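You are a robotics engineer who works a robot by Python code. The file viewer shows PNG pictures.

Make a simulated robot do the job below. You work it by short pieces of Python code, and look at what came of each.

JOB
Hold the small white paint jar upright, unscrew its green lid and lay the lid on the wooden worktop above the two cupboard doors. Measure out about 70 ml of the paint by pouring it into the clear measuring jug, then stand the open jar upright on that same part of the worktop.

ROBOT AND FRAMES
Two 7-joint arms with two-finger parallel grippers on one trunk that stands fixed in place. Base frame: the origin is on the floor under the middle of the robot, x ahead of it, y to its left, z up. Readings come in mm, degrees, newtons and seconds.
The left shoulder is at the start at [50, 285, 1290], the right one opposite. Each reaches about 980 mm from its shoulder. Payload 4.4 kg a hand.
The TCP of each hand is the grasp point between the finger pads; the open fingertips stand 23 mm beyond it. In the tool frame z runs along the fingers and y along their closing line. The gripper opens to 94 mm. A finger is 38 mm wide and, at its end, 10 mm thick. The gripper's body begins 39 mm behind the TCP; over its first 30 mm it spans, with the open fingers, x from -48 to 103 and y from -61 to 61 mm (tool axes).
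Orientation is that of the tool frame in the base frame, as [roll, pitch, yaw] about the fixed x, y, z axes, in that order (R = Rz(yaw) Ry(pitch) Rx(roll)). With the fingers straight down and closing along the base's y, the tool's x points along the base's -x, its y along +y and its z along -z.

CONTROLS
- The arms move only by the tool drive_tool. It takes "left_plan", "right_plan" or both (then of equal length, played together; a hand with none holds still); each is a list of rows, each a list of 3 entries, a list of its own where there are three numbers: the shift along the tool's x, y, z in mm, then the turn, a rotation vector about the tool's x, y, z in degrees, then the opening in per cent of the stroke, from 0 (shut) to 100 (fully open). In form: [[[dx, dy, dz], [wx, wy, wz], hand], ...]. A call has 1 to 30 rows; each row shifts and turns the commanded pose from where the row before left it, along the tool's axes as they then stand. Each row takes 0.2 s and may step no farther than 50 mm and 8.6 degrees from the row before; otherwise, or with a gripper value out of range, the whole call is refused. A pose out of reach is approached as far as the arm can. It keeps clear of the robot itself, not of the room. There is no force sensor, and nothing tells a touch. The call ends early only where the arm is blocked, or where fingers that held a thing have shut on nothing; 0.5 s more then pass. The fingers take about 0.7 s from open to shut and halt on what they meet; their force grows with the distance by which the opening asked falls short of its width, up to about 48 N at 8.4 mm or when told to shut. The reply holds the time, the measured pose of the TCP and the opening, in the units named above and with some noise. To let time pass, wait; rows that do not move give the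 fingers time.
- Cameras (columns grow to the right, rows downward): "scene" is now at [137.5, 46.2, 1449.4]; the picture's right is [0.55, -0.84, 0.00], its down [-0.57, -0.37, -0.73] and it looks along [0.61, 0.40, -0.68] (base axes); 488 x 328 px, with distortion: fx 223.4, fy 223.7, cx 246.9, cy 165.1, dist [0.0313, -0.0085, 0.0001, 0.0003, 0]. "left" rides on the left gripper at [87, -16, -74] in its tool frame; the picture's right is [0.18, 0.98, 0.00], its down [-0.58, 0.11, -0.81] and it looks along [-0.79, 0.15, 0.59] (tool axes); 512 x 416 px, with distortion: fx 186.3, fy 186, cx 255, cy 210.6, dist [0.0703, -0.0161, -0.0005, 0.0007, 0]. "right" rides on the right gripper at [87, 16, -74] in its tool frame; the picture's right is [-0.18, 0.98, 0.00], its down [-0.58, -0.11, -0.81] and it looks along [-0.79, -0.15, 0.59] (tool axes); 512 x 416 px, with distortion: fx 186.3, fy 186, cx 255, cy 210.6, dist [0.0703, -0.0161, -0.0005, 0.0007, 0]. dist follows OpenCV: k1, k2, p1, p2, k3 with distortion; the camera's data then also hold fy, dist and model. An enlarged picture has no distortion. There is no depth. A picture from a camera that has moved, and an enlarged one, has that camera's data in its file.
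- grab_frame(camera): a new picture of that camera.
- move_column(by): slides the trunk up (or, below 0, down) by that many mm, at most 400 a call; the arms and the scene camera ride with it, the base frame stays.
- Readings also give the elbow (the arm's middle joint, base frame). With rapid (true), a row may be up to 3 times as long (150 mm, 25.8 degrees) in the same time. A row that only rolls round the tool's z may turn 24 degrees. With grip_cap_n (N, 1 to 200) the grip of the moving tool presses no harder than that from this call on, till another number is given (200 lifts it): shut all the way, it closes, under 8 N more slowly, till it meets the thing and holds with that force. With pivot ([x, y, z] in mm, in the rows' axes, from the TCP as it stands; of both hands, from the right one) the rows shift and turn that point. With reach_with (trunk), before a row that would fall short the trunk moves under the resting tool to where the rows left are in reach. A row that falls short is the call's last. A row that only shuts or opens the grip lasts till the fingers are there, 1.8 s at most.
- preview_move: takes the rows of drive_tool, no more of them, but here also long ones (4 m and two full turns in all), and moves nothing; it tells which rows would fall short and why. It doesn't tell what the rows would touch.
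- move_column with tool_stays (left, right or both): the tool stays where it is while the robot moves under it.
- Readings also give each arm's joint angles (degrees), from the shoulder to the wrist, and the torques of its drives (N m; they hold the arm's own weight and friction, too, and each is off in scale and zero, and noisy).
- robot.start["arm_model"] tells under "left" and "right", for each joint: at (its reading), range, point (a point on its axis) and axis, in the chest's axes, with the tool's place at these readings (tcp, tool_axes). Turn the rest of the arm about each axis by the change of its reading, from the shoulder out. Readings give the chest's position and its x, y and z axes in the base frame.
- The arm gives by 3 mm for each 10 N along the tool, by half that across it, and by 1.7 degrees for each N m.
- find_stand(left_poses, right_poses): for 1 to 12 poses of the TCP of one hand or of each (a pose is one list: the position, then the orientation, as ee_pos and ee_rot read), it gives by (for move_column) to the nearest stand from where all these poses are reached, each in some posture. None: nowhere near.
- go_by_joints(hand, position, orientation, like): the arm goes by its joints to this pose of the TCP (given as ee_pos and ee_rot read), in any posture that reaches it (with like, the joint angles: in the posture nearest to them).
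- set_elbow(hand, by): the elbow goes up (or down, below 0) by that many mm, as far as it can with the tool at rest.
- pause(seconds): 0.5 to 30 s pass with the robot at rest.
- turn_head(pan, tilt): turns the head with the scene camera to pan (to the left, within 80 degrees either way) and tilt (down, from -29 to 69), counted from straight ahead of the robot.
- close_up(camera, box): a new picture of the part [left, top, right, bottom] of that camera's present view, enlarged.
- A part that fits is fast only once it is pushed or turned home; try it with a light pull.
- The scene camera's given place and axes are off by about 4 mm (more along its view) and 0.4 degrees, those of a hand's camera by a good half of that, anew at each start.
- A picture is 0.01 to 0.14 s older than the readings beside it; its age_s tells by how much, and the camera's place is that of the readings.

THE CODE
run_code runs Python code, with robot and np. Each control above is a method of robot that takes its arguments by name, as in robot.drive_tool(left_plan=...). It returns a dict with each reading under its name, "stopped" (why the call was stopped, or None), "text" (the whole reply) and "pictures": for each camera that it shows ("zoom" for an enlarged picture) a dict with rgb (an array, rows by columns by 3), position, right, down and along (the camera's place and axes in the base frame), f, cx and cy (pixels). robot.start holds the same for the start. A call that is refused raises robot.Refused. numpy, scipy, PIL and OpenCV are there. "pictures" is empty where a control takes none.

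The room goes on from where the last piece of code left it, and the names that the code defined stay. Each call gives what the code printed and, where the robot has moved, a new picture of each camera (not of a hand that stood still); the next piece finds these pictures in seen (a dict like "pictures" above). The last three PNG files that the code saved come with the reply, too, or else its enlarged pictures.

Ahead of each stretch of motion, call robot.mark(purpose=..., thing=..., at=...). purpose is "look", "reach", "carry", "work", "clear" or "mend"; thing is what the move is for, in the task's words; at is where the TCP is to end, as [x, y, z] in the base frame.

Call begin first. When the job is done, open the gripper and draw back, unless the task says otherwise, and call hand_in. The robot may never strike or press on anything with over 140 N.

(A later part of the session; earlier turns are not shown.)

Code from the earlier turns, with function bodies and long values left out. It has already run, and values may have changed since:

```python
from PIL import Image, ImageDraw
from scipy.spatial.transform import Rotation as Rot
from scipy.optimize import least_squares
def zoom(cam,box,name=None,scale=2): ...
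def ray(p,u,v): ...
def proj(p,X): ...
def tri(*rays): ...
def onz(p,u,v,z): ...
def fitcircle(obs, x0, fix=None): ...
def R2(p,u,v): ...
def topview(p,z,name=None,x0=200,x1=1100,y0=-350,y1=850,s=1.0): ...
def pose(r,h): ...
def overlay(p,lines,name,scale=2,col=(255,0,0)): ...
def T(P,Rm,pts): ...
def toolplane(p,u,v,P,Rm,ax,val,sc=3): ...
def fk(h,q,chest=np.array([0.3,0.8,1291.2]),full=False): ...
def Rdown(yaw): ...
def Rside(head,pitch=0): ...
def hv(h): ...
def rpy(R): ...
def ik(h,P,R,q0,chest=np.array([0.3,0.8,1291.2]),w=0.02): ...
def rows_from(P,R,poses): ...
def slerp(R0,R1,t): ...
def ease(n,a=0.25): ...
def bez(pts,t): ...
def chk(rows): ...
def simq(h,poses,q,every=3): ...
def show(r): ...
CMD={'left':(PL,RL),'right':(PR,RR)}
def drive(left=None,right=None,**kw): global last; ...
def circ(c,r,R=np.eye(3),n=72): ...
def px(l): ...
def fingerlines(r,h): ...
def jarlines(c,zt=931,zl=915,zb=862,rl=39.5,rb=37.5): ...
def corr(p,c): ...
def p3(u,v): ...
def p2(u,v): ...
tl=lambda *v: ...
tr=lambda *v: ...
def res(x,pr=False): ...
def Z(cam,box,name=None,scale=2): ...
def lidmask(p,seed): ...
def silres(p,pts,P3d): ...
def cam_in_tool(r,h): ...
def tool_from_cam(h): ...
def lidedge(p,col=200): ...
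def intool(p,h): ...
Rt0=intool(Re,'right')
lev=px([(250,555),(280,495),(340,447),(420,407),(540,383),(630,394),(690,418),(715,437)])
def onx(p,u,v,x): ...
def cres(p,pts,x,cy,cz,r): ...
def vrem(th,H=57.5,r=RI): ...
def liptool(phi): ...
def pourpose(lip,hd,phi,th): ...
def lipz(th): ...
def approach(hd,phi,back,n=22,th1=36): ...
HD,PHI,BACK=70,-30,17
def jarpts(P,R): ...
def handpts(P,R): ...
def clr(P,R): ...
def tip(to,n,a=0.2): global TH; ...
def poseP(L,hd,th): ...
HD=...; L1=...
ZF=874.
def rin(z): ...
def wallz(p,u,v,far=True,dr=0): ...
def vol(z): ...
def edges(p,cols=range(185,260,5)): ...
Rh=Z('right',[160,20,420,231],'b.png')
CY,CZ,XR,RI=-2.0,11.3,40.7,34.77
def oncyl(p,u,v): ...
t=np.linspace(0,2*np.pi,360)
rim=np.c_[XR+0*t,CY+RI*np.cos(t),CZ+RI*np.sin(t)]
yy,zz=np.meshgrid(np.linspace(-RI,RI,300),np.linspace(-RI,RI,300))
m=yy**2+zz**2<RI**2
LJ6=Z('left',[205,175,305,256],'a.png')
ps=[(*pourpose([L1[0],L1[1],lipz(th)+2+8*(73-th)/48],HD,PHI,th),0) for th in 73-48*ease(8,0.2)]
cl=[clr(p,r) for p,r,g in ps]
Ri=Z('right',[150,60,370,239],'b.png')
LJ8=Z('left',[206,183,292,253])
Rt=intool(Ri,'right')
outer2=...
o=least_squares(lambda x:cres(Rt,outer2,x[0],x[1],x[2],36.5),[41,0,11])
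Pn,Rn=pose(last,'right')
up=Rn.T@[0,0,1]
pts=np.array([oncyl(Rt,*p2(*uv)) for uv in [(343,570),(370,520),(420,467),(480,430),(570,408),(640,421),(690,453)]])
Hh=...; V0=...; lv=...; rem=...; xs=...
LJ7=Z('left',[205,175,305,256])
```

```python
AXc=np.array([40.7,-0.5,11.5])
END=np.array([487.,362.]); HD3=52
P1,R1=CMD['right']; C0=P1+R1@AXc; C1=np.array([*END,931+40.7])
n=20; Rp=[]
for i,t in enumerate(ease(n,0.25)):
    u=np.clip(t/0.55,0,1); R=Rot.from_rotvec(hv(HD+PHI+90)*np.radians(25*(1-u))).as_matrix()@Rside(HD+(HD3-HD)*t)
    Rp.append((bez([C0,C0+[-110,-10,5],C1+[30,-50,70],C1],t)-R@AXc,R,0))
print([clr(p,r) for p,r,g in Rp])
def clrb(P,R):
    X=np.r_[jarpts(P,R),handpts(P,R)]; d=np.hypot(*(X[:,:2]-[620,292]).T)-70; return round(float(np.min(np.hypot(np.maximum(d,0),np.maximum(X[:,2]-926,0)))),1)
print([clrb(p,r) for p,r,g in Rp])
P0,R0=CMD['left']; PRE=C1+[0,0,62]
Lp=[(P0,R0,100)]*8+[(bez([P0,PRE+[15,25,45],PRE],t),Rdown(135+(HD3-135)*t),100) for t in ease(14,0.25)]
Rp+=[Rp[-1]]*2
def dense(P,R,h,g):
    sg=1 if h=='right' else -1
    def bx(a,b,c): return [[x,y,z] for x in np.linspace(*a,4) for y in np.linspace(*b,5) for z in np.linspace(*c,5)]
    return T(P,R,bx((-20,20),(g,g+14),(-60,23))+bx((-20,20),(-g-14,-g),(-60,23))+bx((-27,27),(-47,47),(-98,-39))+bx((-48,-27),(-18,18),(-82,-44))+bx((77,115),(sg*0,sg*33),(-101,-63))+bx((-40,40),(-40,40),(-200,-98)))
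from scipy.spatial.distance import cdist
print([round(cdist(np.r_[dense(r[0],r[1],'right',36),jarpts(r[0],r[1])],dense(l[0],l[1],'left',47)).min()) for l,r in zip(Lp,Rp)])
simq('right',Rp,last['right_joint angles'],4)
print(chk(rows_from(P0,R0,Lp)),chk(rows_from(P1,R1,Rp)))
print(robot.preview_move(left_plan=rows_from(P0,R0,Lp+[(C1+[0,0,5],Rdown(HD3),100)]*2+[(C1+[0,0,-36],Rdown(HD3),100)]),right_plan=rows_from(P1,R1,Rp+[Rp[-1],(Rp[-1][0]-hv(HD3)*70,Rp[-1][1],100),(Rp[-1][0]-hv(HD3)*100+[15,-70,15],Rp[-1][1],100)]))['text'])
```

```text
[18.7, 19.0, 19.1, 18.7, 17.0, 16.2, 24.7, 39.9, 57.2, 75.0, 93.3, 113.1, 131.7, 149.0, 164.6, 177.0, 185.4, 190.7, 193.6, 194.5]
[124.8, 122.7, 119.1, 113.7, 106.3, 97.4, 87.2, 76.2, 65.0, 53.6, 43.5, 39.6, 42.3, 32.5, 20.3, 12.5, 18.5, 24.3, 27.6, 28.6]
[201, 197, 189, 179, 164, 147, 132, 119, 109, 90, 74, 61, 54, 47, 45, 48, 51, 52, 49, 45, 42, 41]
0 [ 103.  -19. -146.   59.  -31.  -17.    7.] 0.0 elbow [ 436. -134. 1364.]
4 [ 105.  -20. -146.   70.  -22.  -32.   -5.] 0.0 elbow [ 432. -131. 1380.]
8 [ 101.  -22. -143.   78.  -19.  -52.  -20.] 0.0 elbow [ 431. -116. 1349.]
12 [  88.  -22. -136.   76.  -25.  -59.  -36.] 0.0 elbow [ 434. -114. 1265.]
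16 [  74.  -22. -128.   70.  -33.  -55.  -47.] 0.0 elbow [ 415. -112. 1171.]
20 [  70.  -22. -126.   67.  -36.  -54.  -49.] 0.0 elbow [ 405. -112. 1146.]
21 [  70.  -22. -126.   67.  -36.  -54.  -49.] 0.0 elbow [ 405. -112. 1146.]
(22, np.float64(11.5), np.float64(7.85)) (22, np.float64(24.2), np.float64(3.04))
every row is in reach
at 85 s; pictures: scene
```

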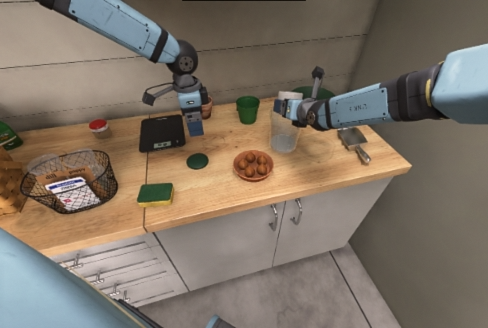

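```python
robot.mark(purpose='carry',thing='the open paint jar, back over the worktop to the left hand',at=np.round(Rp[-1][0]).tolist())
drive(Lp,Rp)
Pn,Rn=pose(last,'right'); Cn=Pn+Rn@AXc; print(Cn)
FL=fingerlines(last,'left')+fingerlines(last,'right')+[(circ(Cn,36.5),(0,255,255)),(circ(Cn-[0,0,59.5],36.5),(0,255,255))]
La_=Z('left',[130,40,390,251]); overlay(La_,FL,'a.png',2)
Rk=Z('right',[150,60,370,239],'b.png')
Sa_=Z('scene',[165,110,315,211]); overlay(Sa_,FL,'c.png',2)
```

```text
left (22, np.float64(11.5), np.float64(7.85))
right (22, np.float64(24.2), np.float64(3.04))
t 90.2 stopped None
left [488.5, 362.6, 1035.9] [-180.0, -0.3, 52.0] gap 93.6 
   q [-51.3, 132.3, 24.3, 118.5, 98.9, -48.9, -75.4] 
   tq [17.84, 7.12, 8.29, -1.06, -0.08, 0.14, -0.05] elbow [285.1, 590.5, 1460.6]
right [479.8, 350.2, 930.0] [-10.9, -89.7, -117.4] gap 72.1 
   q [60.5, -17.2, -113.6, 67.1, -44.8, -47.5, -58.6] 
   tq [23.47, -9.38, 9.91, 3.89, -0.67, -0.63, 0.01] elbow [391.2, -144.4, 1088.8]
chest [0.1, 0.1, 1291.2]
left err [1.5 0.6 2.2] [ 0.24 -0.18 -0.  ]
right err [-0.5 -2.4 -1. ] [ 0.27 -0.14 -0.3 ]
[486.43692856 359.34548243 970.7590644 ]
at 90 s; pictures: scene, right, left, a.png, b.png, c.png
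```

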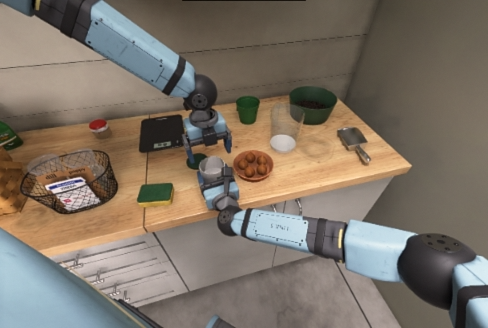

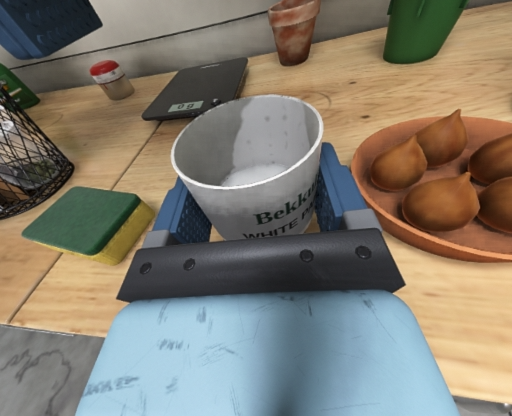

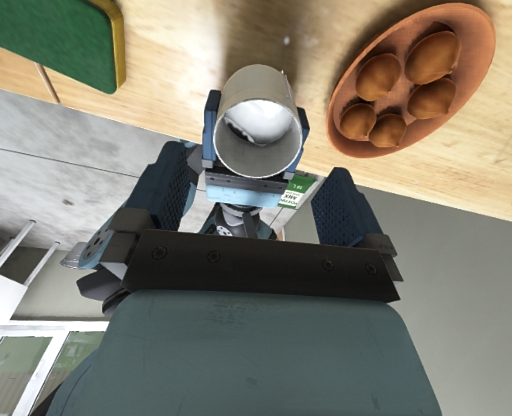

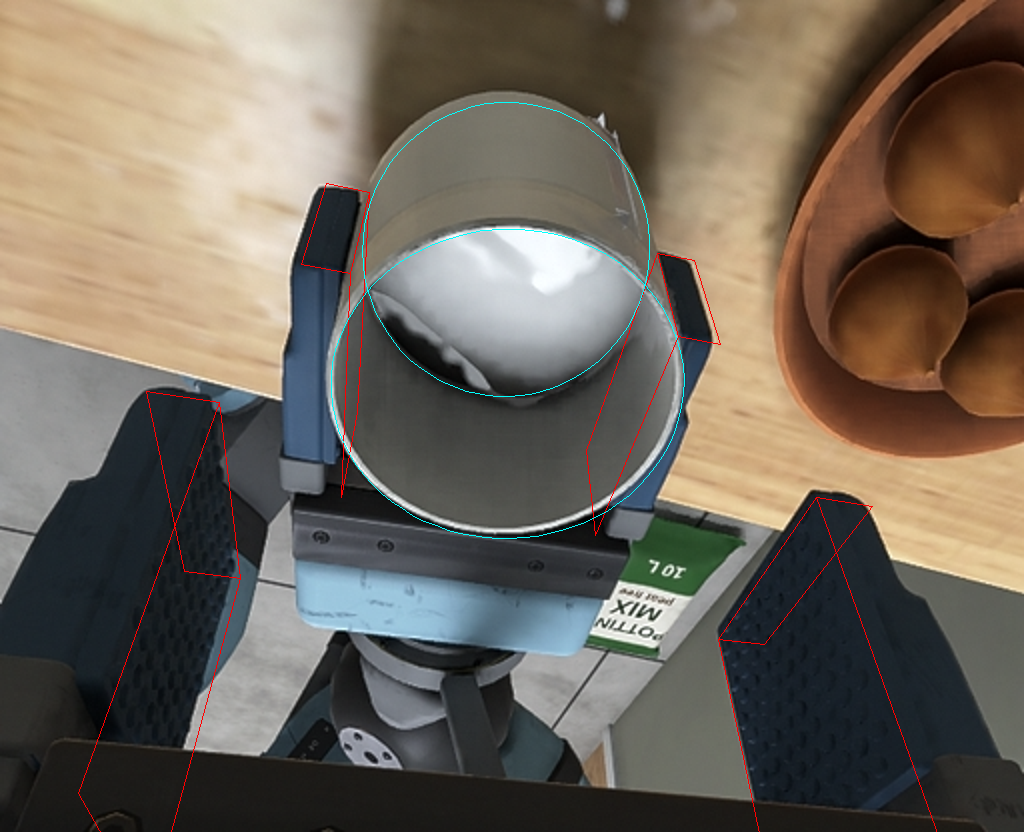

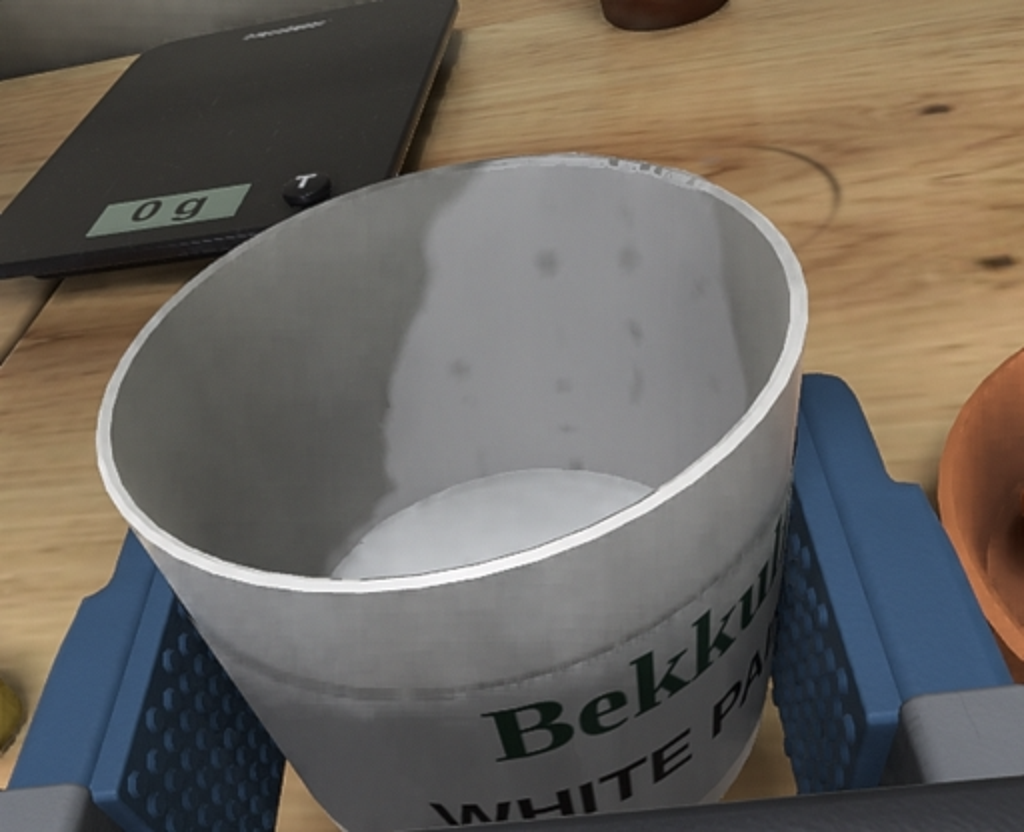

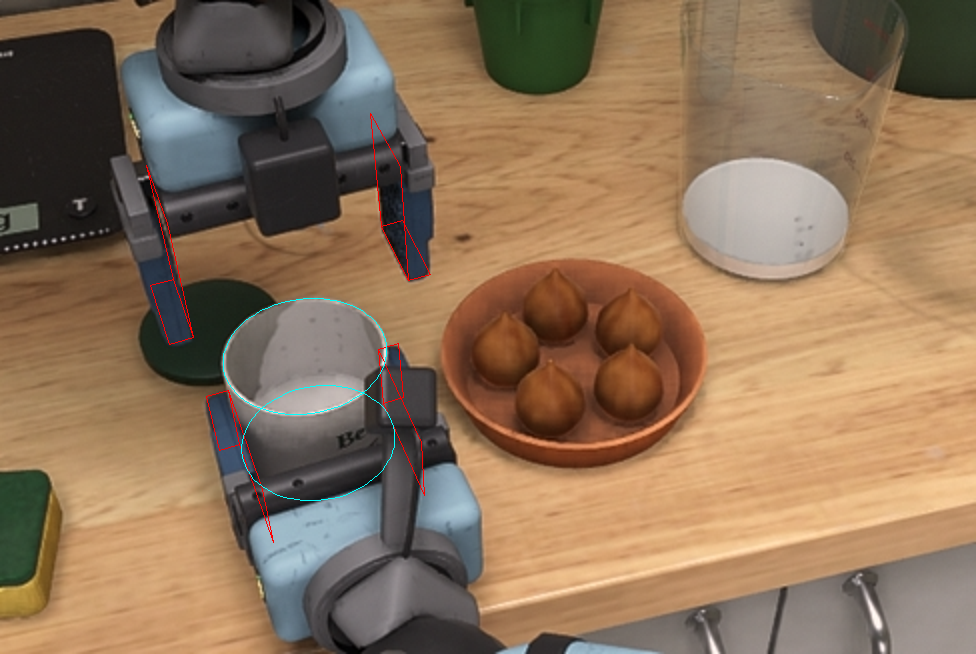

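```python
Rt=intool(Rk,'right'); pts=np.array([oncyl(Rt,*p2(*uv)) for uv in [(345,560),(400,515),(470,480),(550,468),(610,474),(650,486)]])
p0=np.array([oncyl(Rt0,*uv) for uv in lev]); print(np.round(pts[:,0],1),np.round(p0[:,0],1),(p0[:,0].mean()-pts[:,0].mean())*np.pi*RI**2/1000)
P0,R0=CMD['left']; G2=np.array([486.3,360.2,974.7])
robot.mark(purpose='reach',thing='the open paint jar, by its top',at=G2.tolist())
drive(left=[(P0+(G2-P0)*t,R0,100) for t in ease(6,0.35)]+[(G2,R0,100),(G2,R0,0)])
Lb_=Z('left',[130,60,390,271],'a.png'); Rb_=Z('right',[110,30,410,274],'b.png'); Sb_=Z('scene',[170,140,260,201],'c.png')
```

```text
[-9.3 -8.8 -7.6 -7.4 -7.4 -7.3] [ 8.8 10.   9.1  8.9  9.2  9.1  9.4  9.2] 65.21902748877375
left (8, np.float64(15.1), np.float64(0.0))
t 92.7 stopped None
left [485.7, 360.8, 974.7] [-180.0, -0.2, 52.0] gap 71.8 
   q [-59.4, 135.0, 23.8, 116.0, 93.2, -42.8, -71.1] 
   tq [19.82, 5.9, 7.24, -0.83, -0.1, -0.09, 0.11] elbow [318.9, 575.7, 1430.5]
right [479.9, 350.4, 930.0] [-1.0, -89.8, -127.1] gap 72.1 
   q [60.5, -17.2, -113.6, 67.1, -44.8, -47.4, -58.6] 
   tq [23.09, -9.27, 9.93, 2.72, -0.5, -0.72, -0.21] elbow [391.2, -144.4, 1088.8]
chest [0.1, 0.2, 1291.2]
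left err [-0.6  0.6  0. ] [ 0.16 -0.12 -0.  ]
right err [-0.4 -2.2 -1. ] [ 0.16 -0.12 -0.1 ]
at 93 s; pictures: scene, right, left, a.png, b.png, c.png
```

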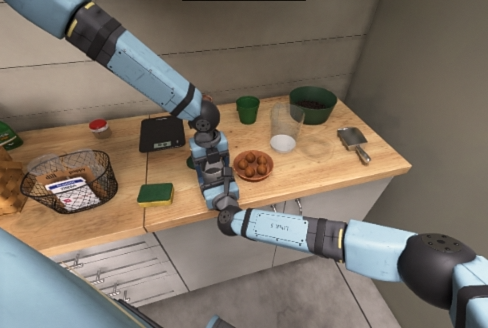

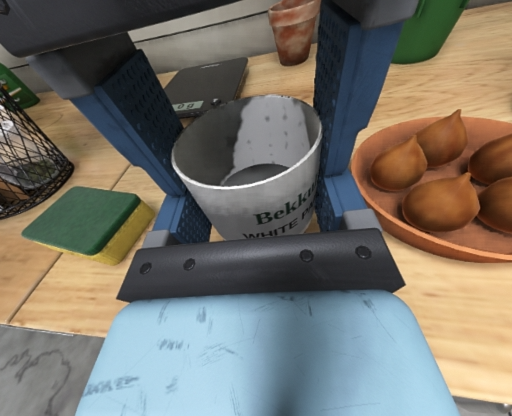

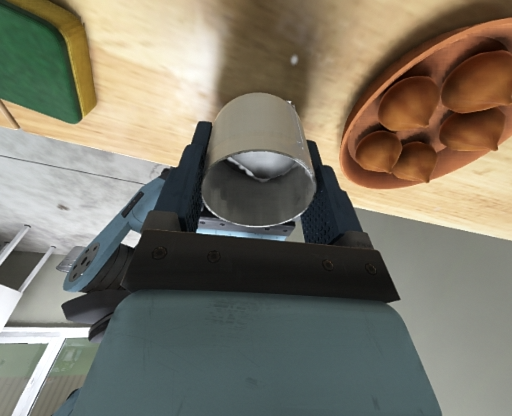

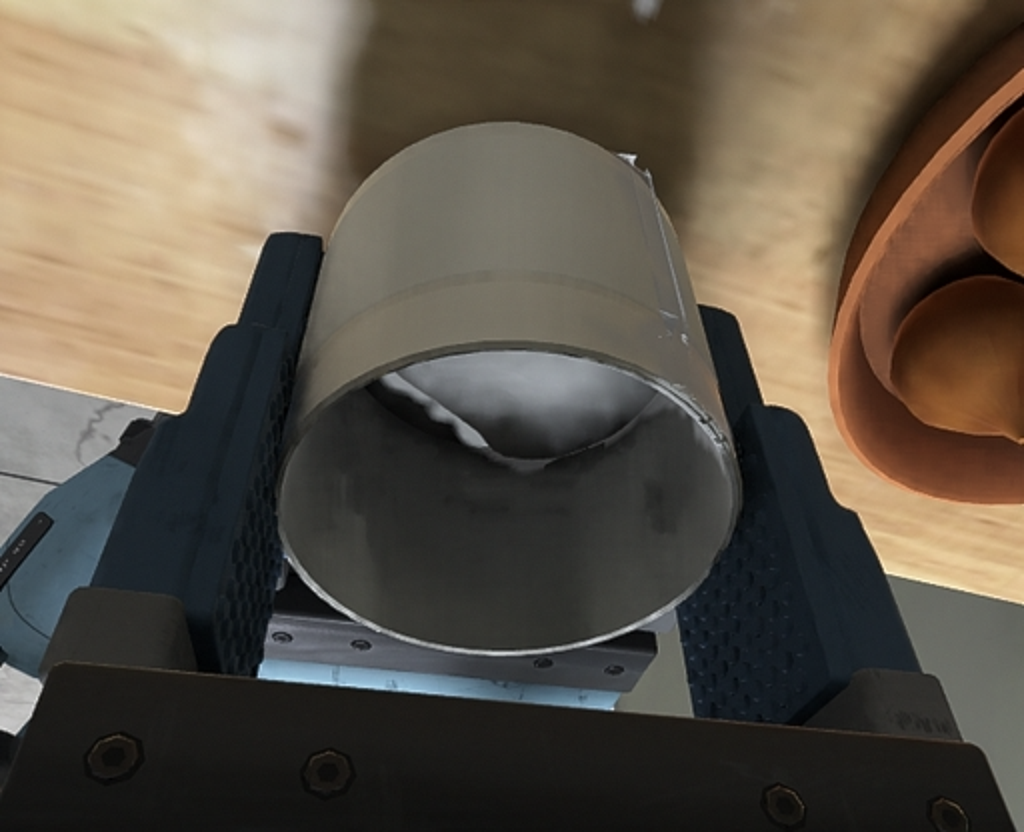

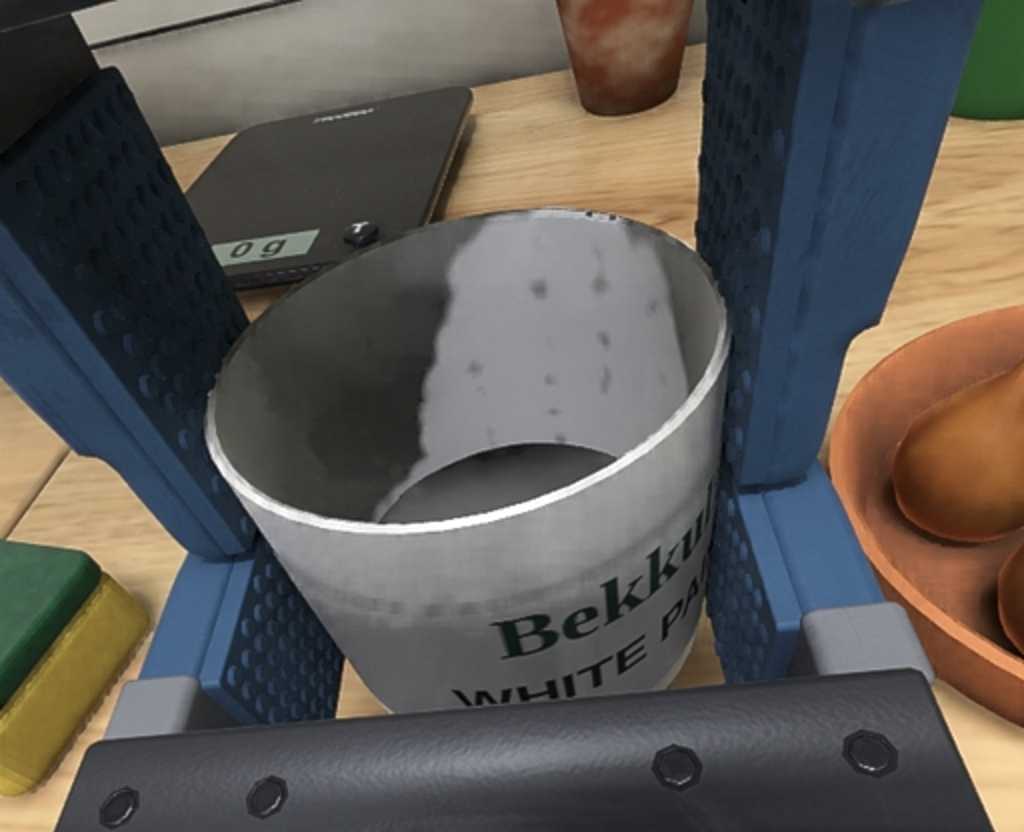

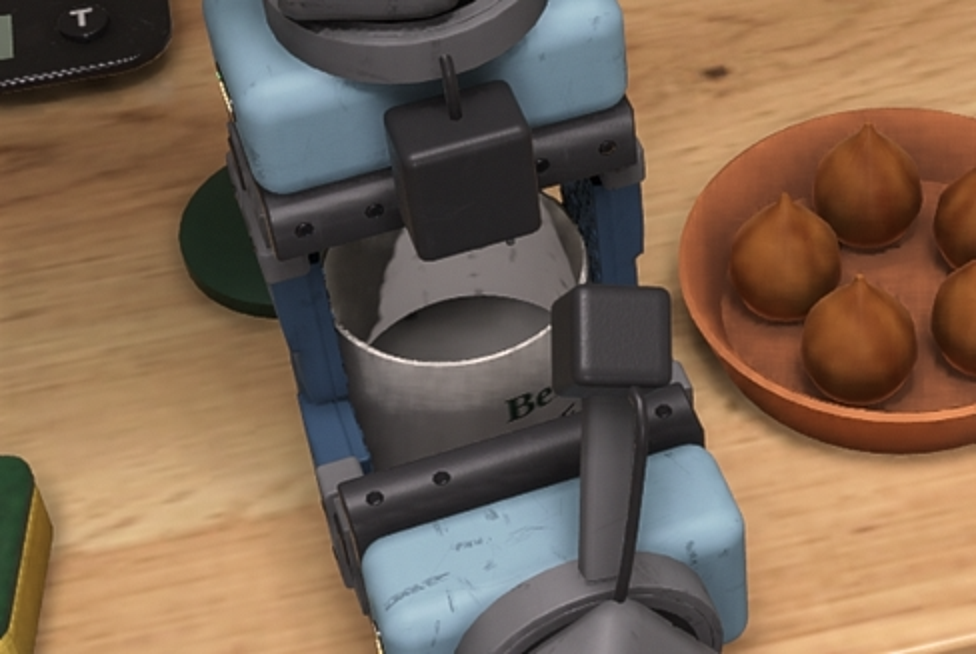

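```python
P1,R1=CMD['right']; E=P1-hv(HD3)*115+[25,-70,20]
Rp=[(P1,R1,100)]+[(bez([P1,P1-hv(HD3)*70-[0,0,5],P1-hv(HD3)*120,E],t),R1,100) for t in ease(10,0.3)]
pv=robot.preview_move(right_plan=rows_from(P1,R1,Rp))['text'];print(pv)
if 'every row' in pv:
    robot.mark(purpose='clear',thing='the open paint jar, now in the left hand',at=np.round(E).tolist())
    drive(right=Rp)
    if last['stopped'] is None and last['left_finger_gap']>68:
        P0,R0=CMD['left']
        robot.mark(purpose='carry',thing='the open paint jar, stood upright on the worktop',at=(P0-[0,0,41]).tolist())
        drive(left=[(P0-[0,0,d],R0,0) for d in (3,10,19,27,33,37,39.5,41)])
Rc_=Z('right',[130,70,290,200],'a.png'); Lc_=Z('left',[130,60,390,271],'b.png'); Sc_=Z('scene',[170,145,260,206],'c.png')
```

```text
every row is in reach
right (11, np.float64(25.4), np.float64(0.0))
t 95.6 stopped None
left [485.7, 360.9, 974.4] [-180.0, -0.2, 52.0] gap 71.8 
   q [-59.4, 135.0, 23.8, 116.0, 93.2, -42.8, -71.1] 
   tq [20.83, 6.47, 7.3, -0.25, -0.01, 0.05, -0.08] elbow [318.9, 575.7, 1430.5]
right [434.2, 190.7, 951.4] [-1.7, -89.8, -126.6] gap 93.8 
   q [64.6, 3.8, -116.4, 98.8, -45.7, -57.9, -64.9] 
   tq [23.73, -4.16, 10.2, 4.45, -0.63, -0.53, -0.13] elbow [426.5, -295.3, 1100.7]
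chest [0.1, 0.2, 1291.3]
left err [-0.6  0.7 -0.3] [ 0.16 -0.12 -0.  ]
right err [-0.3 -1.3  0.4] [ 0.16 -0.12 -0.3 ]
left (8, np.float64(9.0), np.float64(0.0))
t 97.4 stopped None
left [487.4, 361.7, 936.0] [180.0, -0.1, 51.9] gap 71.8 
   q [-65.0, 136.7, 23.8, 113.4, 89.9, -39.2, -68.8] 
   tq [19.9, 4.42, 7.81, -0.63, -0.11, 0.08, 0.03] elbow [340.0, 569.1, 1404.0]
right [434.0, 190.9, 951.4] [-2.3, -89.8, -125.8] gap 93.8 
   q [64.6, 3.8, -116.4, 98.7, -45.7, -57.9, -64.9] 
   tq [22.87, -4.59, 9.08, 4.63, -0.85, -0.36, -0.02] elbow [426.5, -295.3, 1100.7]
chest [-0.0, -0.0, 1291.4]
left err [1.1 1.5 2.3] [ 0.08 -0.06 -0.1 ]
right err [-0.5 -1.1  0.4] [ 0.16 -0.12 -0.1 ]
at 98 s; pictures: scene, right, left, a.png, b.png, c.png
```

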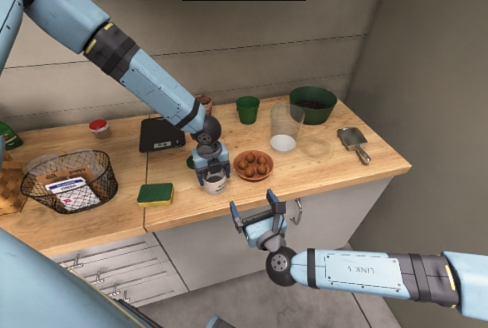

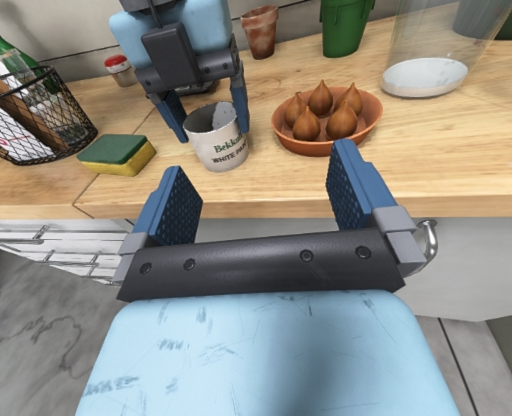

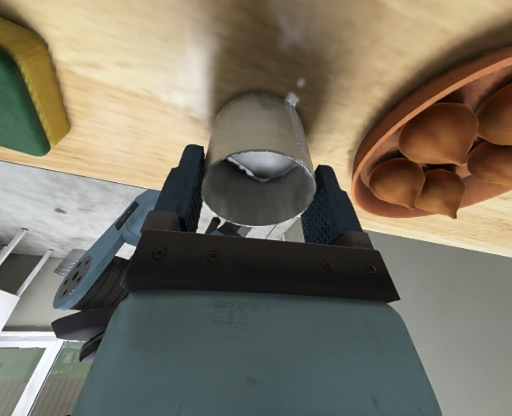

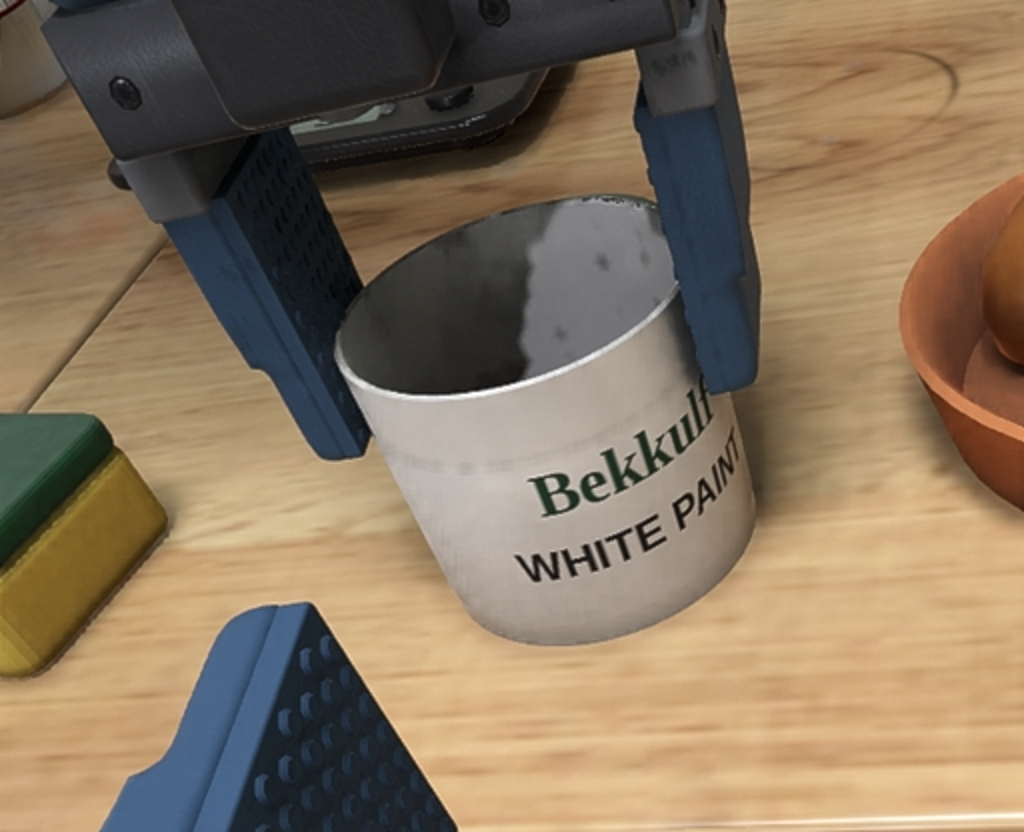

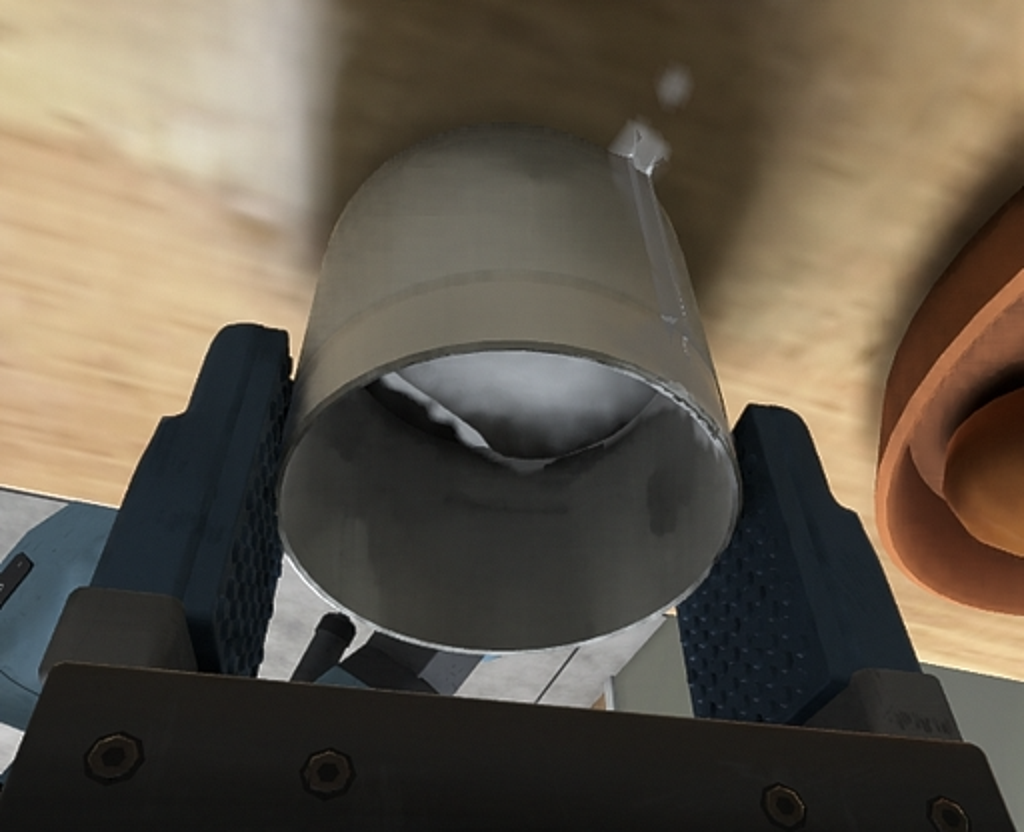

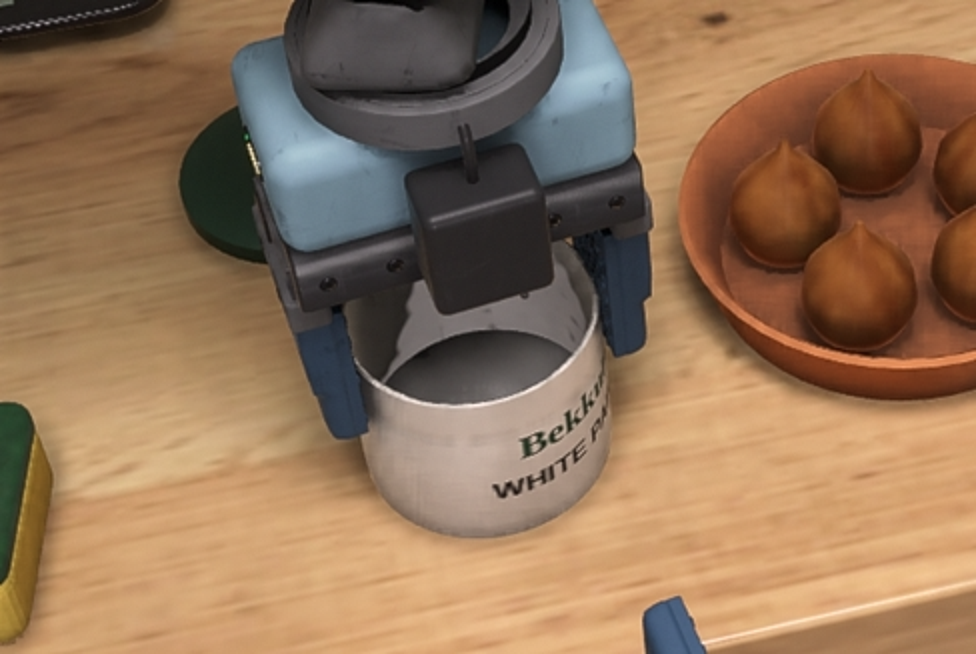

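```python
P0,R0=CMD['left']; E=P0+[-10,10,150]
robot.mark(purpose='clear',thing='the open paint jar, standing on the worktop',at=E.tolist())
drive(left=[(P0,R0,100)]+[(bez([P0,P0+[0,0,75],E],t),R0,100) for t in ease(8,0.3)])
F1=Z('scene',[125,85,385,260],'a.png'); F2=Z('right',[365,0,495,106],'b.png'); F3=Z('left',[170,30,350,176],'c.png')
```

```text
left (9, np.float64(26.7), np.float64(0.0))
t 100.3 stopped None
left [477.2, 371.0, 1084.0] [179.9, -0.1, 52.0] gap 93.8 
   q [-43.5, 128.7, 23.7, 121.3, 102.5, -54.6, -78.4] 
   tq [17.62, 8.71, 8.06, -2.2, 0.06, -0.06, -0.11] elbow [248.2, 608.0, 1474.8]
right [434.0, 190.9, 951.3] [-0.9, -89.7, -127.3] gap 93.8 
   q [64.6, 3.8, -116.4, 98.7, -45.7, -57.9, -64.9] 
   tq [23.44, -4.02, 9.78, 3.84, -0.7, -0.44, -0.09] elbow [426.5, -295.3, 1100.7]
chest [0.1, 0.1, 1291.3]
left err [0.9 0.8 0.3] [ 0.02 -0.14 -0.  ]
right err [-0.5 -1.1  0.3] [ 0.24 -0.18 -0.2 ]
at 100 s; pictures: scene, left, a.png, b.png, c.png
```

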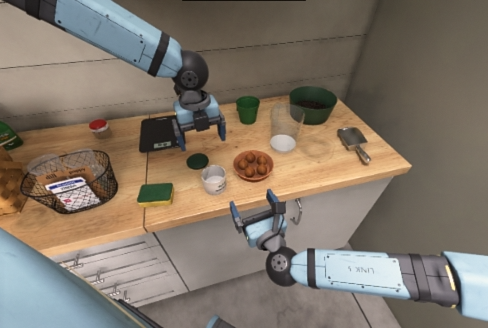

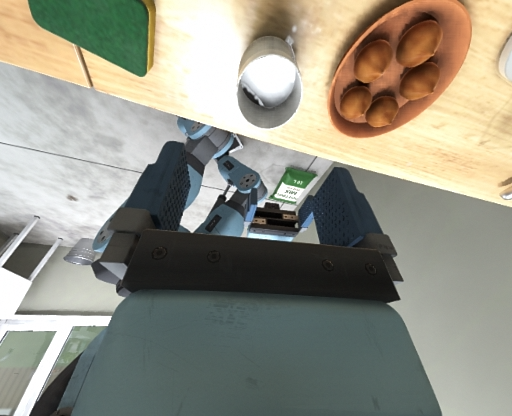

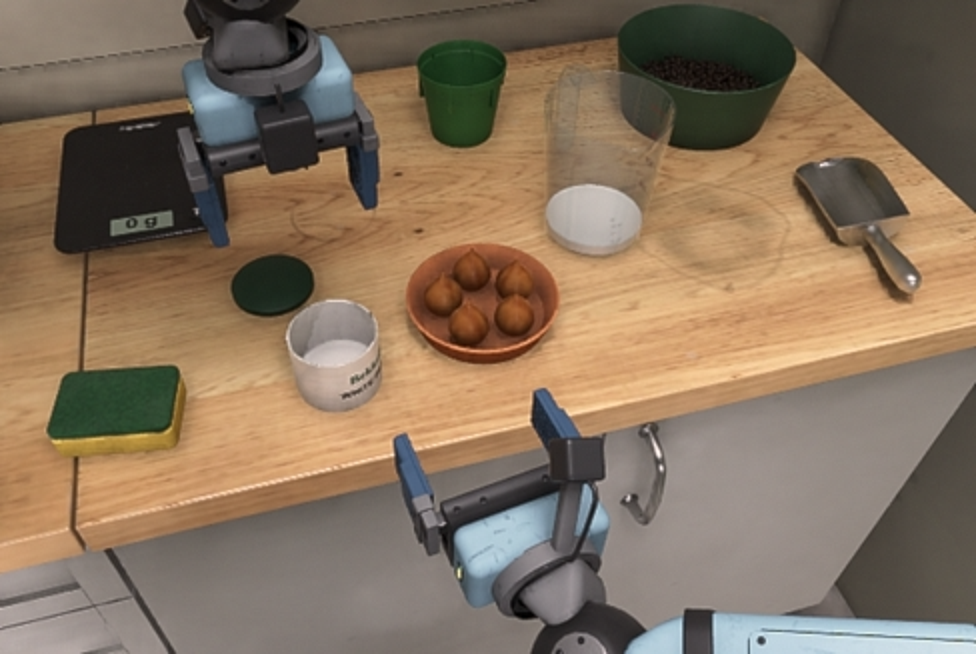

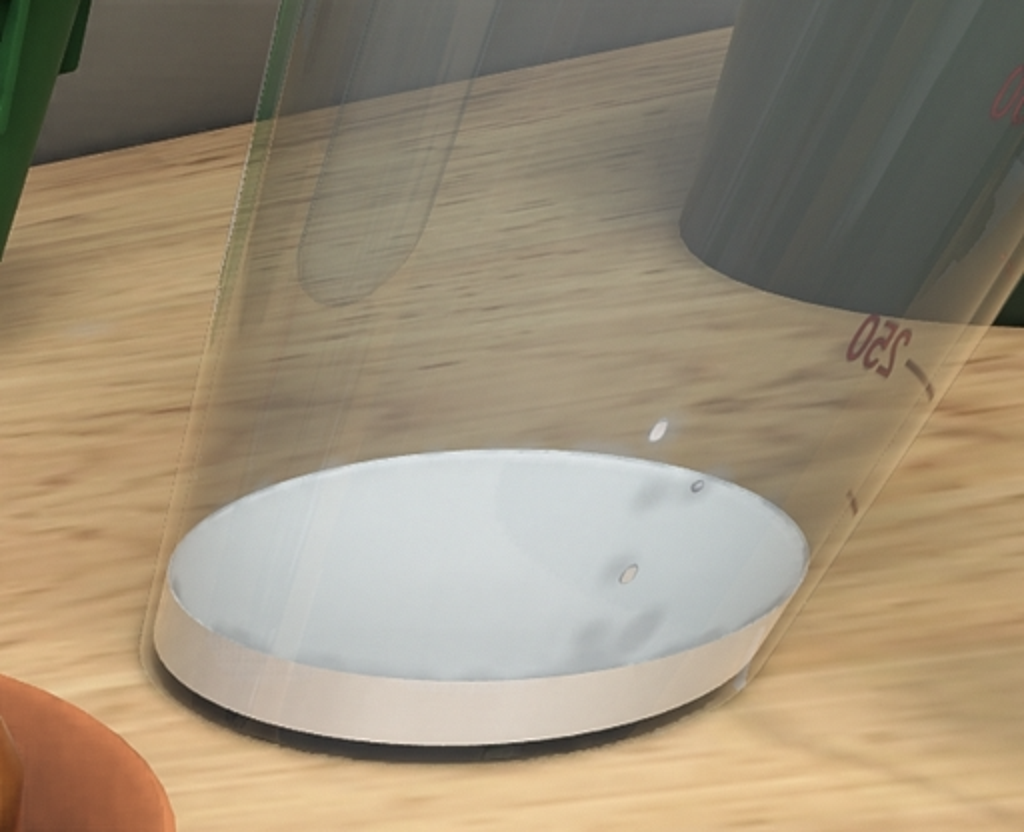

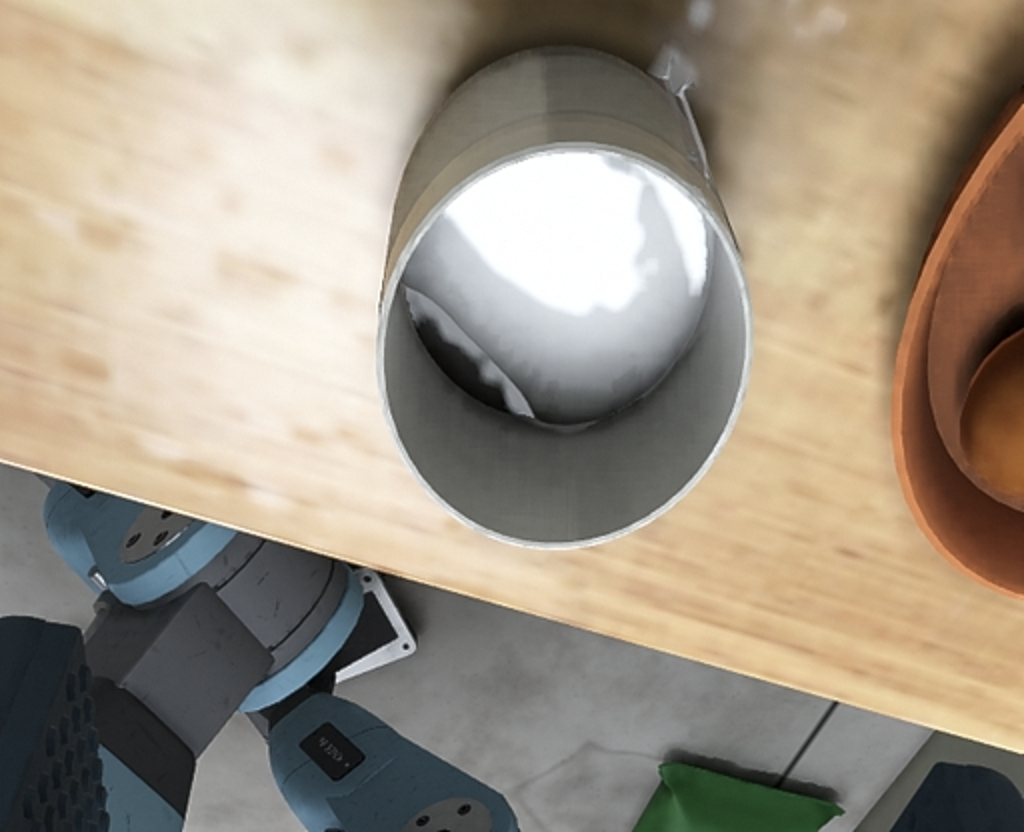

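```python
tp=px([(168,575),(190,522),(270,483),(380,457),(500,449),(620,455),(720,479),(790,520),(809,562),(780,608),(700,650),(590,674),(470,681),(350,672),(250,647),(190,613)])
bt=px([(156,648),(190,690),(260,720),(350,739),(450,745),(560,738),(660,713),(735,675)])
def rs(x):
    return [np.hypot(*(onz(F2,u,v,x[2])[:2]-x[:2]))-x[3]-0.069*(x[2]-ZF) for u,v in tp]+[np.hypot(*(onz(F2,u,v,ZF)[:2]-x[:2]))-x[3] for u,v in bt]
o=least_squares(rs,[780,252,884,47.7]);print(o.x,np.std(o.fun),vol(o.x[2]))
```

```text
[781.02418389 251.6935317  884.89350363  48.32859169] 0.3435419137334998 79.10060569586783
at 100 s; pictures: none, as the robot has not moved
```

```python
ro_=px([(377,350),(395,265),(450,190),(560,144),(650,162),(715,225),(751,335),(735,430),(670,515),(555,550),(460,518),(400,440)])
f=fitcircle([(F3,ro_)],[487,362,931,36.5],{3:36.5});print(f)
c=f[0]
g=fitcircle([(F3,px([(411,328),(430,365),(470,398),(510,415)]))],[c[0],c[1],874,RI],{0:c[0],1:c[1],3:RI});print('inner depth',c[2]-g[0][2],g[1])
g=fitcircle([(F3,px([(440,110),(490,65),(565,46),(630,60)]))],[c[0],c[1],871,36.5],{0:c[0],1:c[1],3:36.5});print('outer height',c[2]-g[0][2],g[1])
g=fitcircle([(F3,px([(610,412),(660,372),(695,320),(709,260)]))],[c[0],c[1],880,RI],{0:c[0],1:c[1],3:RI});print('paint below rim',c[2]-g[0][2],g[1])
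```

```text
(array([486.36501826, 361.21099197, 931.06794082,  36.49998667]), array([ 0.2,  0.6,  0.6,  0.2, -0.1, -0.9, -0.6,  0.4,  1.1,  0.1, -0.5,
       -1.1, -0. ]))
inner depth 54.04038017721018 [ 0.9  1.1 -0.3 -0.9 -0.   0.   0. ]
outer height 61.27150668653121 [-0.1  0.  -0.2  0.3  0.  -0.   0. ]
paint below rim 53.789916241862784 [ 0.2 -0.2  0.1 -0.3 -0.   0.  -0. ]
at 100 s; pictures: none, as the robot has not moved
```

Request:
hand_in()

```text
Handed in.
```

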